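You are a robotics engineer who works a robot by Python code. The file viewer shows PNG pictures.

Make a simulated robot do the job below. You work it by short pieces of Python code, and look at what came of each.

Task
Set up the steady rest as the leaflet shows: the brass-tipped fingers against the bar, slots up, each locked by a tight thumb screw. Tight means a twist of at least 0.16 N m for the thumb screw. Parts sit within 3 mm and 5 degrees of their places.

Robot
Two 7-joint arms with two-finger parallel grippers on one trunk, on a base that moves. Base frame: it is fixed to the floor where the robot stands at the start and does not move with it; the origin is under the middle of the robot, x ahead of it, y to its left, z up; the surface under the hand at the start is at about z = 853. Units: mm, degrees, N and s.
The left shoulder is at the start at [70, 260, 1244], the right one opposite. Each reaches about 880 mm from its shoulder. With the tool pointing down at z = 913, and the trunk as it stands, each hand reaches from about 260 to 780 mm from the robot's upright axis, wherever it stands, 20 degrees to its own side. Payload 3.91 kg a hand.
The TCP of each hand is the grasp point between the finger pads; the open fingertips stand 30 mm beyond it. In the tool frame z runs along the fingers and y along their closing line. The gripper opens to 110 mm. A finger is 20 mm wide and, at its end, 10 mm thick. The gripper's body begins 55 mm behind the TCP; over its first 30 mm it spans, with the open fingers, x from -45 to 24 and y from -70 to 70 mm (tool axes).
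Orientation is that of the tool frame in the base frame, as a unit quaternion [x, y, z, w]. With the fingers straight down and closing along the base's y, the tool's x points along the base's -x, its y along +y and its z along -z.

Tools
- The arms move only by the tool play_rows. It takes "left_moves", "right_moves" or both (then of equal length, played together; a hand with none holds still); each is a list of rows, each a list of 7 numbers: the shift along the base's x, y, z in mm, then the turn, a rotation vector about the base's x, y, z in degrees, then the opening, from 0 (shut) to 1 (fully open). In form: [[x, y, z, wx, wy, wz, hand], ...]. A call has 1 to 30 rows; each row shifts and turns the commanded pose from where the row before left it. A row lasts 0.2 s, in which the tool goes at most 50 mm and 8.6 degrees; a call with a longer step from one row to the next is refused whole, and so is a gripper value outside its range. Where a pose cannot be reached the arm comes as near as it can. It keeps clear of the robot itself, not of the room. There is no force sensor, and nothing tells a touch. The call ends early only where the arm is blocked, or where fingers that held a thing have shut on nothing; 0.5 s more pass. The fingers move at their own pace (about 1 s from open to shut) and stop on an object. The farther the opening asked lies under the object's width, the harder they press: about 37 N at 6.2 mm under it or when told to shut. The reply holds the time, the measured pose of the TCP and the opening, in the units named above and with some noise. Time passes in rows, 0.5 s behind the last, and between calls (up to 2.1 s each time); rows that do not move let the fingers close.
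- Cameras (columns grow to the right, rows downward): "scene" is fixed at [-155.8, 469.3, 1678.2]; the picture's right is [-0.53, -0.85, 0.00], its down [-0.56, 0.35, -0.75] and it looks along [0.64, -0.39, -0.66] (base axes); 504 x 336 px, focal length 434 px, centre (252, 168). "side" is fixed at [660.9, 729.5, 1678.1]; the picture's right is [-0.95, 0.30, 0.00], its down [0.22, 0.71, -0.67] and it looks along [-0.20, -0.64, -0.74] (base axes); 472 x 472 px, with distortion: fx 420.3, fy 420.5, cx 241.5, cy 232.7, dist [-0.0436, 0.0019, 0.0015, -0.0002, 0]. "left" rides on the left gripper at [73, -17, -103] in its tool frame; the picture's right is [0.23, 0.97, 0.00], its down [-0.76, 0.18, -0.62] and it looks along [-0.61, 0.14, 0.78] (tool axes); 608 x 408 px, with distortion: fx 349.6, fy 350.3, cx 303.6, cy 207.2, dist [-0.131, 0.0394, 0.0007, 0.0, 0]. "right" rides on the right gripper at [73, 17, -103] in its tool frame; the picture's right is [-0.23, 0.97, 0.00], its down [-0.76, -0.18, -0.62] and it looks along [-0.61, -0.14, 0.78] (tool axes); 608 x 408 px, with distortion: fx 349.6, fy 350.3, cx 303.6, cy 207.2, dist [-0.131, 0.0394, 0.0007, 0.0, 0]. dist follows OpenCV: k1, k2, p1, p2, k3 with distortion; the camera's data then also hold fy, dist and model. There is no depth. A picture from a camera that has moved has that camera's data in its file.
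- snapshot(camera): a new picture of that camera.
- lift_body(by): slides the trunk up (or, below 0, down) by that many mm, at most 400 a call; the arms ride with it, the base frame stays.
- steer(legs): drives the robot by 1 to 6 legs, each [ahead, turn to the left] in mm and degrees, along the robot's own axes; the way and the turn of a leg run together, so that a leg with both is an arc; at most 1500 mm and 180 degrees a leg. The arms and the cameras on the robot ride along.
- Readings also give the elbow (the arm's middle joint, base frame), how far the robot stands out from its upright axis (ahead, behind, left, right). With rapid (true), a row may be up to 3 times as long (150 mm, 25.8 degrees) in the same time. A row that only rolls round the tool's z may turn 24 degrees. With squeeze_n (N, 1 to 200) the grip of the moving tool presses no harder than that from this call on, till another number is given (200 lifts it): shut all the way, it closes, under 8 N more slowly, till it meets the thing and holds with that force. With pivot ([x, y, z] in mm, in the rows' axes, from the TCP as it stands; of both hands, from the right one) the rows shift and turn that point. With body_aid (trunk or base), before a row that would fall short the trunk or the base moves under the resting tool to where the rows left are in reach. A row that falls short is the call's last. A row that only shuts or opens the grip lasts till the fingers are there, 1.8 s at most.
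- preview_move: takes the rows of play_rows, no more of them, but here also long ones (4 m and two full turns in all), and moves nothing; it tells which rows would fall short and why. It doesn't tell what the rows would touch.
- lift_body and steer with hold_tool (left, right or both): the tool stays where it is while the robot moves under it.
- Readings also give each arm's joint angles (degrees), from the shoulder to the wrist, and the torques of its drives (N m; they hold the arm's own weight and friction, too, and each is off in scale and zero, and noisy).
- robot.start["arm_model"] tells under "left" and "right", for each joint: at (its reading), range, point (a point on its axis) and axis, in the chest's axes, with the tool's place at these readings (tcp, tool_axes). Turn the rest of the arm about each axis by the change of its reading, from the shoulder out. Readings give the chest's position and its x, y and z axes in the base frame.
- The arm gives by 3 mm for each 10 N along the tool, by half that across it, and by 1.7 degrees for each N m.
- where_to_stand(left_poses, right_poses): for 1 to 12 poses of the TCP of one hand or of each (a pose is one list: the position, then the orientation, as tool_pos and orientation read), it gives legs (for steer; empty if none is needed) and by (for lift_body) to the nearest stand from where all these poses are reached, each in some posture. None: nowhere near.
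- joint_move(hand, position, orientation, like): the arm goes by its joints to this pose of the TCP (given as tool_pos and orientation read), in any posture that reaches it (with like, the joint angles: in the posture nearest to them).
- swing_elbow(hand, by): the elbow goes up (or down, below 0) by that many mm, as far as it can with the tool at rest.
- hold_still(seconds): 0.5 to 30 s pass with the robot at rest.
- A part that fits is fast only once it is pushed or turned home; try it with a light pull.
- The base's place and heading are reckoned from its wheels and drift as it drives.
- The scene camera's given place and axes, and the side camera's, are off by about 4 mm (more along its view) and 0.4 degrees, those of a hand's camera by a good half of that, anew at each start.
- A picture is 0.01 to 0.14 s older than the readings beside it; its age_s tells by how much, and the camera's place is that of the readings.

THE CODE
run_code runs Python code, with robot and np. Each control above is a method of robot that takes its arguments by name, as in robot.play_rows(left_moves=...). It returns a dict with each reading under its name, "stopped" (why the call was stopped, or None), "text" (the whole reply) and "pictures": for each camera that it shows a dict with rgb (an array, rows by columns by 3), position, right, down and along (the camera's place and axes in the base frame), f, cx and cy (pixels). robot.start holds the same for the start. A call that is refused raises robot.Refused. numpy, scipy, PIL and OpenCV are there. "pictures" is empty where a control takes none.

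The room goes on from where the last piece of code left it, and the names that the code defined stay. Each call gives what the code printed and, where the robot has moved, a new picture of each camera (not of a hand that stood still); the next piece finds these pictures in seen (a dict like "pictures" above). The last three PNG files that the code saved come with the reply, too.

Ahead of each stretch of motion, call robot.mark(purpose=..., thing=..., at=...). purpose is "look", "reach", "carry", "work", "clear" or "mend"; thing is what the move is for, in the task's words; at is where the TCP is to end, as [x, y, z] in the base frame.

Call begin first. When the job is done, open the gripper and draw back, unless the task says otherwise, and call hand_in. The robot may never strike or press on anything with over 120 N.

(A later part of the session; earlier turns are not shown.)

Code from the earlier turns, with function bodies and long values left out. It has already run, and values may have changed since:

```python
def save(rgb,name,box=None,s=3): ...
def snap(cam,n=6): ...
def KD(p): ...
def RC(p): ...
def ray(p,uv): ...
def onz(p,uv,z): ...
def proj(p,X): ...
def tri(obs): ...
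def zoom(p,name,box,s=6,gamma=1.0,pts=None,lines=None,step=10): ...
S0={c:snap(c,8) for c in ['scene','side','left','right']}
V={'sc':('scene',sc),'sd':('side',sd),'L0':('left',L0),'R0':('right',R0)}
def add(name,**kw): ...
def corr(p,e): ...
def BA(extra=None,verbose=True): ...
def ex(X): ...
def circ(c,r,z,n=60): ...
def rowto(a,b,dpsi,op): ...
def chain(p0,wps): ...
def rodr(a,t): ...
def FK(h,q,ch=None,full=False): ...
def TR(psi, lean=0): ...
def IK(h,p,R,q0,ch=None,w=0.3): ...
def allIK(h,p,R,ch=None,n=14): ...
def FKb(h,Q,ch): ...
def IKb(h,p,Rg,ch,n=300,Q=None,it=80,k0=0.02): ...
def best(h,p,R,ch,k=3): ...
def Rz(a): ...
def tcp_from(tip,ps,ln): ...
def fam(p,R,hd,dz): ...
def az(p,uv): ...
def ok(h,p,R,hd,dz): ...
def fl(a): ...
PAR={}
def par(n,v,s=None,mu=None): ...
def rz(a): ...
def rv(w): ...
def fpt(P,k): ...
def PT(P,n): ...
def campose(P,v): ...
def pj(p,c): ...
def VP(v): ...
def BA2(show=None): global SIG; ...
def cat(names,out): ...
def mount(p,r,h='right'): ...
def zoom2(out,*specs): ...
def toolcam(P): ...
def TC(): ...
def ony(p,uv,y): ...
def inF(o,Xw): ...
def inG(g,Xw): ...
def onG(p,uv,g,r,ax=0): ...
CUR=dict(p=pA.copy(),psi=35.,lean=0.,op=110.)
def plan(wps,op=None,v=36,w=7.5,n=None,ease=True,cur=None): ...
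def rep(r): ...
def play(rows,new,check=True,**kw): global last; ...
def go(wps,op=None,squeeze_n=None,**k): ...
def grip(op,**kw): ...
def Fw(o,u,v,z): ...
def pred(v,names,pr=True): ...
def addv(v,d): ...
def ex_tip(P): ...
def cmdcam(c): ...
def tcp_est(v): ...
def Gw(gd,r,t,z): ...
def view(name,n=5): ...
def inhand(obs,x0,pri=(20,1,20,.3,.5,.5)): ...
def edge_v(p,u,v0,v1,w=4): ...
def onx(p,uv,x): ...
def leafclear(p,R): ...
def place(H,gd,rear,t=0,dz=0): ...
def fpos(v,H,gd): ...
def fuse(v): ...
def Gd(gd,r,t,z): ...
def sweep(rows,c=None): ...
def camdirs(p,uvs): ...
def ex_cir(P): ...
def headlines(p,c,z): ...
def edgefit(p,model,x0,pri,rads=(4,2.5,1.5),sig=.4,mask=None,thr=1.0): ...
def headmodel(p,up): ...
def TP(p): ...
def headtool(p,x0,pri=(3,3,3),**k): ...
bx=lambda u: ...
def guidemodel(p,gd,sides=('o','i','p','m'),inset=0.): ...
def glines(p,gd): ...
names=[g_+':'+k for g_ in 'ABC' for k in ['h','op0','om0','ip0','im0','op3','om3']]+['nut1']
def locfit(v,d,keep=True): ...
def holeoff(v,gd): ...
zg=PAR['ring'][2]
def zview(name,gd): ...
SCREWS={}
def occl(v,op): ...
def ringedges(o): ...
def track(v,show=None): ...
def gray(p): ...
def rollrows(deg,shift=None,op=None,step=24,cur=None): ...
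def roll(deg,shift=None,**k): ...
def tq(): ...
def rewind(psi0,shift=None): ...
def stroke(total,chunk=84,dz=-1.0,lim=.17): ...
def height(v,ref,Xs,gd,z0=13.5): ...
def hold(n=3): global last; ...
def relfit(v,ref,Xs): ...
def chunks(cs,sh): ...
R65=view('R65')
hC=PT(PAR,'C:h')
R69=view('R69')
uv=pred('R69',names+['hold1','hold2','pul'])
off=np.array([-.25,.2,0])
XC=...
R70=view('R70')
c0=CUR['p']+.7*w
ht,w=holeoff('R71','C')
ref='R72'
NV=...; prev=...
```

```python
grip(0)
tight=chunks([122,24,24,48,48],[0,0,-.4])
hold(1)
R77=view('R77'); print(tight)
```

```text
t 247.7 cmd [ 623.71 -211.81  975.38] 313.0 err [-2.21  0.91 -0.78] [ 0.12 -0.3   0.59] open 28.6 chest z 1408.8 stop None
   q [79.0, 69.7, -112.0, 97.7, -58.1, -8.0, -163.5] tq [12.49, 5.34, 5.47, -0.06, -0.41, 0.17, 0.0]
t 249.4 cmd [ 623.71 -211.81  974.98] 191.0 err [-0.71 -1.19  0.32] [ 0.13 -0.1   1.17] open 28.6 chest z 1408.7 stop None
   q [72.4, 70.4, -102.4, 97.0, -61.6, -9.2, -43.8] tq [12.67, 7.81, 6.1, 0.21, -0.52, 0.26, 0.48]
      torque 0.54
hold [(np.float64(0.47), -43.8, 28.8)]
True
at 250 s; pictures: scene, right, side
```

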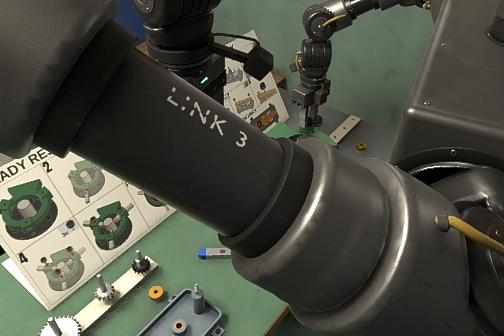

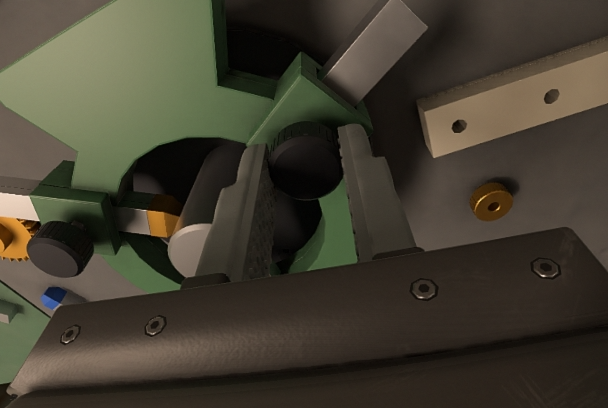

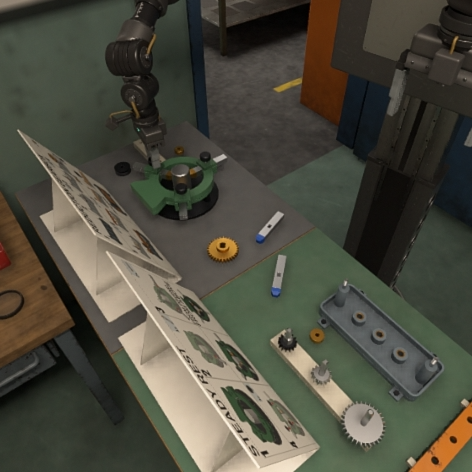

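```python
SCREWS['C']=26
robot.mark(purpose='clear',thing='third thumb screw',at=[640,-200,1110])
grip(42)
go([list(CUR['p']+[0,0,35])+[191],[640,-200,1110,188]],op=110,v=30)
R78=view('R78',8)
zoom(R78,'a.png',(60,0,480,230),3.5,.6,pts=pred('R78',names+['nut1','gear','hold1','hold2'],False),step=20)
s9=snap('side',8)
zoom2('b.png',(S0['side'],(90,110,460,460),2.1,.8,dict(step=50)),(s9,(90,110,460,460),2.1,.8,dict(step=50)))
```

```text
t 250.4 cmd [ 623.71 -211.81  974.98] 191.0 err [ 0.59 -0.09  1.02] [0.23 0.02 0.14] open 41.7 chest z 1408.4 stop None
   q [72.4, 70.4, -102.2, 96.8, -61.8, -9.0, -42.9] tq [13.36, 6.5, 6.9, 0.4, 0.13, 0.14, -0.07]
t 252.1 cmd [ 640. -200. 1110.] 188.0 err [-0.9  1.1  0.2] [ 0.12 -0.11  0.15] open 109.8 chest z 1408.5 stop None
   q [97.3, 72.6, -106.7, 104.6, -79.9, -0.4, -33.1] tq [13.22, -0.92, 7.38, -0.77, 0.15, 0.05, -0.06]
at 252 s; pictures: scene, right, side, a.png, b.png
```

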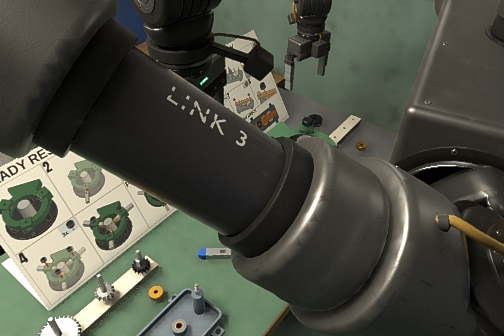

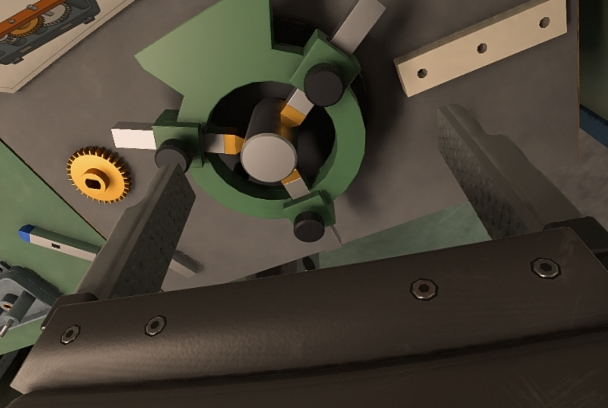

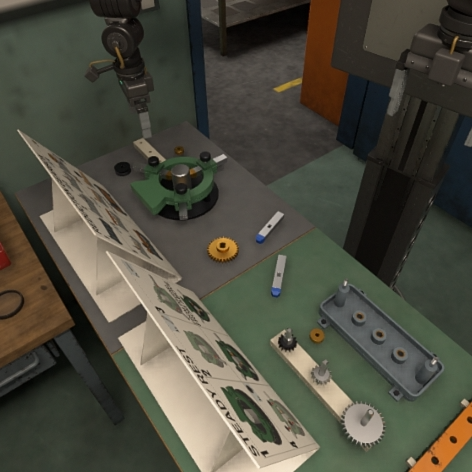

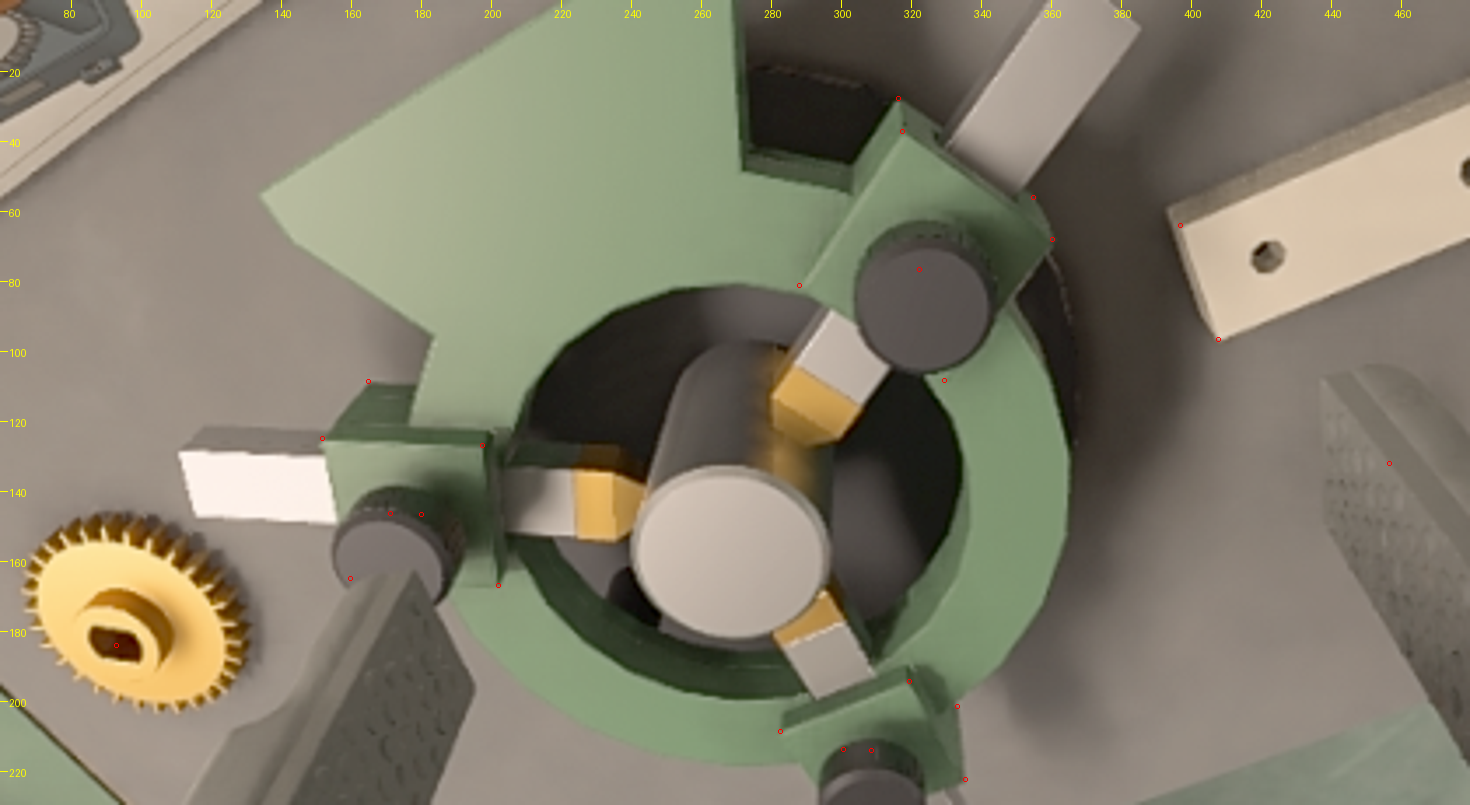

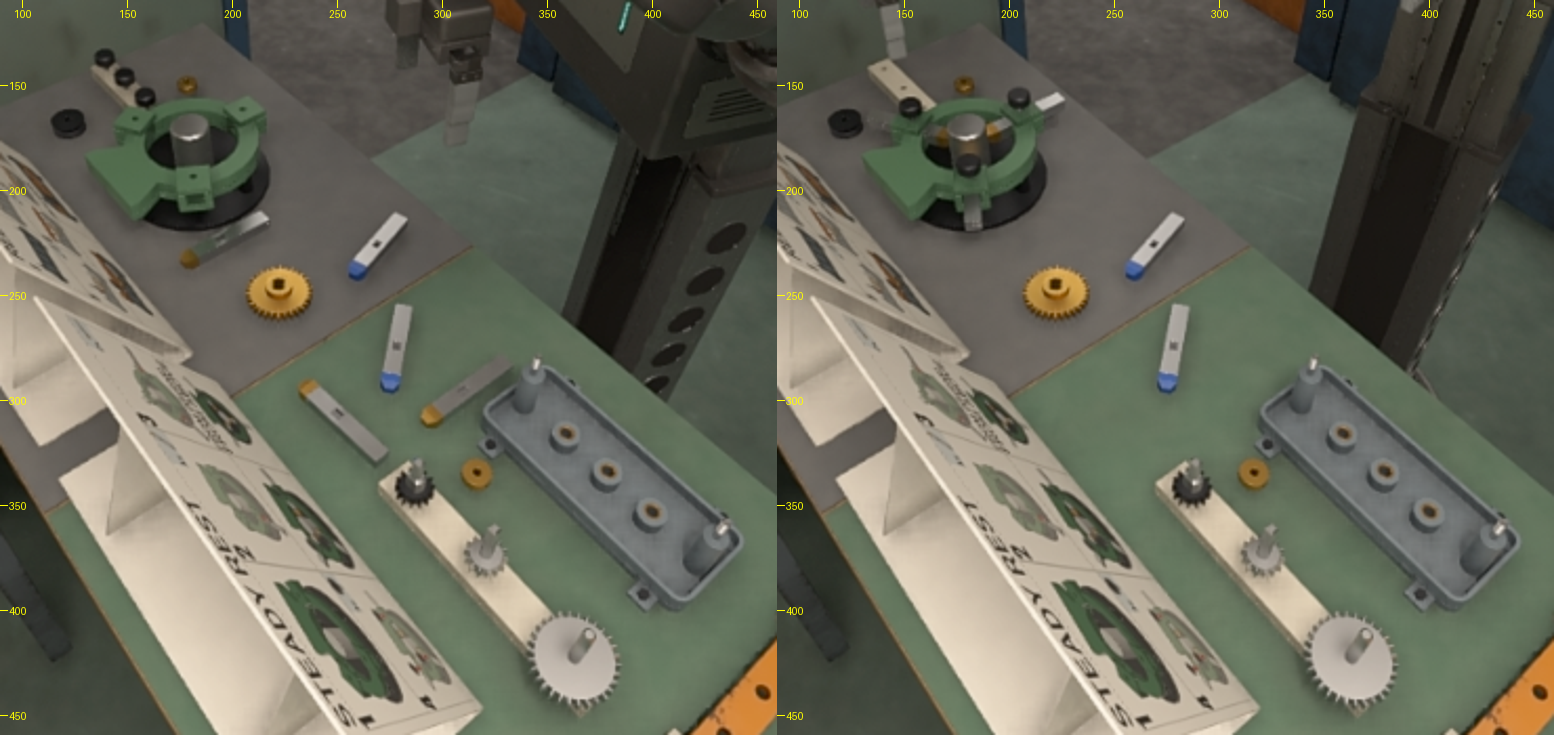

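```python
locfit('R78',{'hold1':(407.5,97),'hold2':(396.6,64.4),'gear':(92.2,183.6),'B:om0':(151.7,125.2),'C:op3':(316.2,27.7),'C:om0':(360.4,68.4)},False)
q=VP('R78'); L=[]
for gd,pts in dict(A=[(286.5,186.3),(301,177.2)],B=[(223.4,133.8),(224.5,153)],C=[(286.5,103.5),(305.7,115.7)]).items():
    h=PT(PAR,gd+':h'); x,tg,e=edgefit(q,headmodel(q,1),h+[0,0,26.5],np.array([.03,.03,3]))
    c=np.array([onG(q,u,gd,-10.9,2) for u in pts])
    print(gd,'head top',round(x[2]-zg,1),'brass edge r,t',c.mean(0)[:2]); L+=headlines(q,h,x[2])[:1]
print('rear',onG(q,(110.7,128.5),'B',-10.9,2),onG(q,(385.5,7.7),'C',-10.9,2),onG(VP('R63'),proj(VP('R63'),Gw('A',150,10,-10.9))[0],'A',-10.9,2))
zoom2('a.png',(V['R63'][1],(150,15,520,200),2.6,.6,dict(pts=proj(VP('R63'),[Gw('A',150,10,-10.9),Gw('A',150,-10,-10.9)]),step=50)),(R65,(250,0,360,110),4.3,.6,{}))
```

```text
loc [ 0.16  0.1  -0.25  0.    0.    0.07] max res 0.3581024139155886
A head top 27.2 brass edge r,t [45.76  1.14]
B head top 26.8 brass edge r,t [43.3  0.5]
C head top 26.7 brass edge r,t [43.06 -0.48]
rear [149.81  -9.92 -10.9 ] [149.78 -10.45 -10.9 ] [150.   10.  -10.9]
at 252 s; pictures: a.png
```

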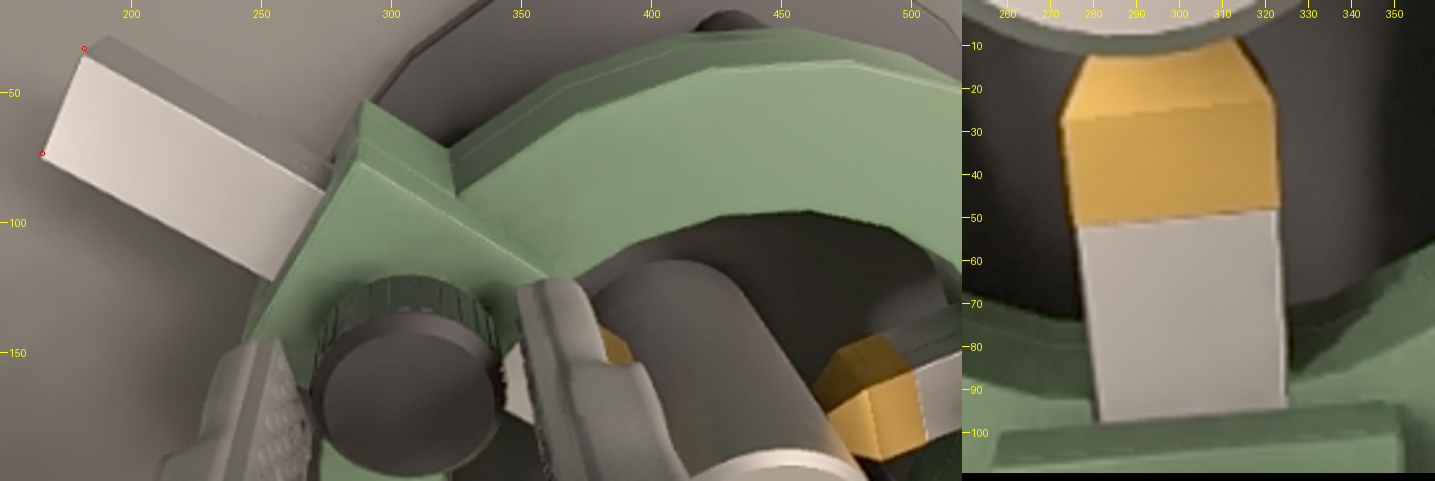

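```python
q=VP('R65')
c=np.array([onG(q,u,'A',-10.9,2) for u in [(275.7,52.2),(323,47.8)]]); g_=np.array([onG(q,u,'A',-9.6,2) for u in [(258,99.8),(350.5,92.8)]])
print(c,g_,'brass edge',c[:,0].mean()-(g_[:,0].mean()-PAR['rd'][1]))
zoom(R78,'a.png',(270,160,345,250),10,.6,pts=proj(VP('R78'),[Gw('A',43.2,10,-10.9),Gw('A',43.2,-10,-10.9),Gw('A',150,10,-10.9),Gw('A',150,-10,-10.9)]),step=5)
```

```text
[[ 42.98  -9.9  -10.9 ]
 [ 42.93  10.19 -10.9 ]] [[ 62.84 -20.51  -9.6 ]
 [ 63.22  21.34  -9.6 ]] brass edge 43.46002514188774
at 252 s; pictures: a.png
```

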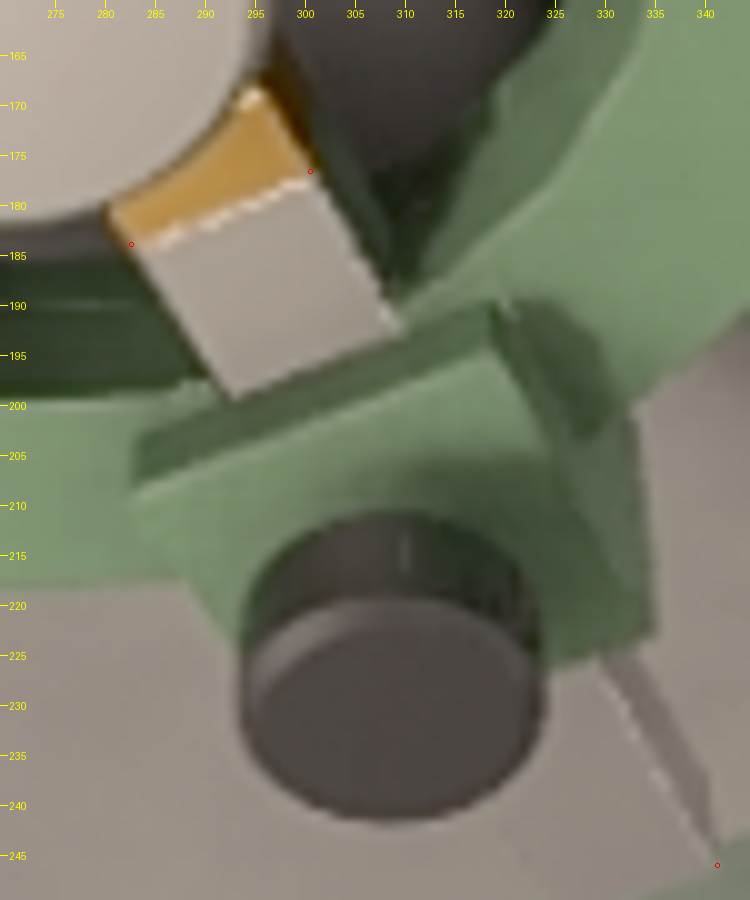

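Request:
hand_in()

```text
Handed in.
```

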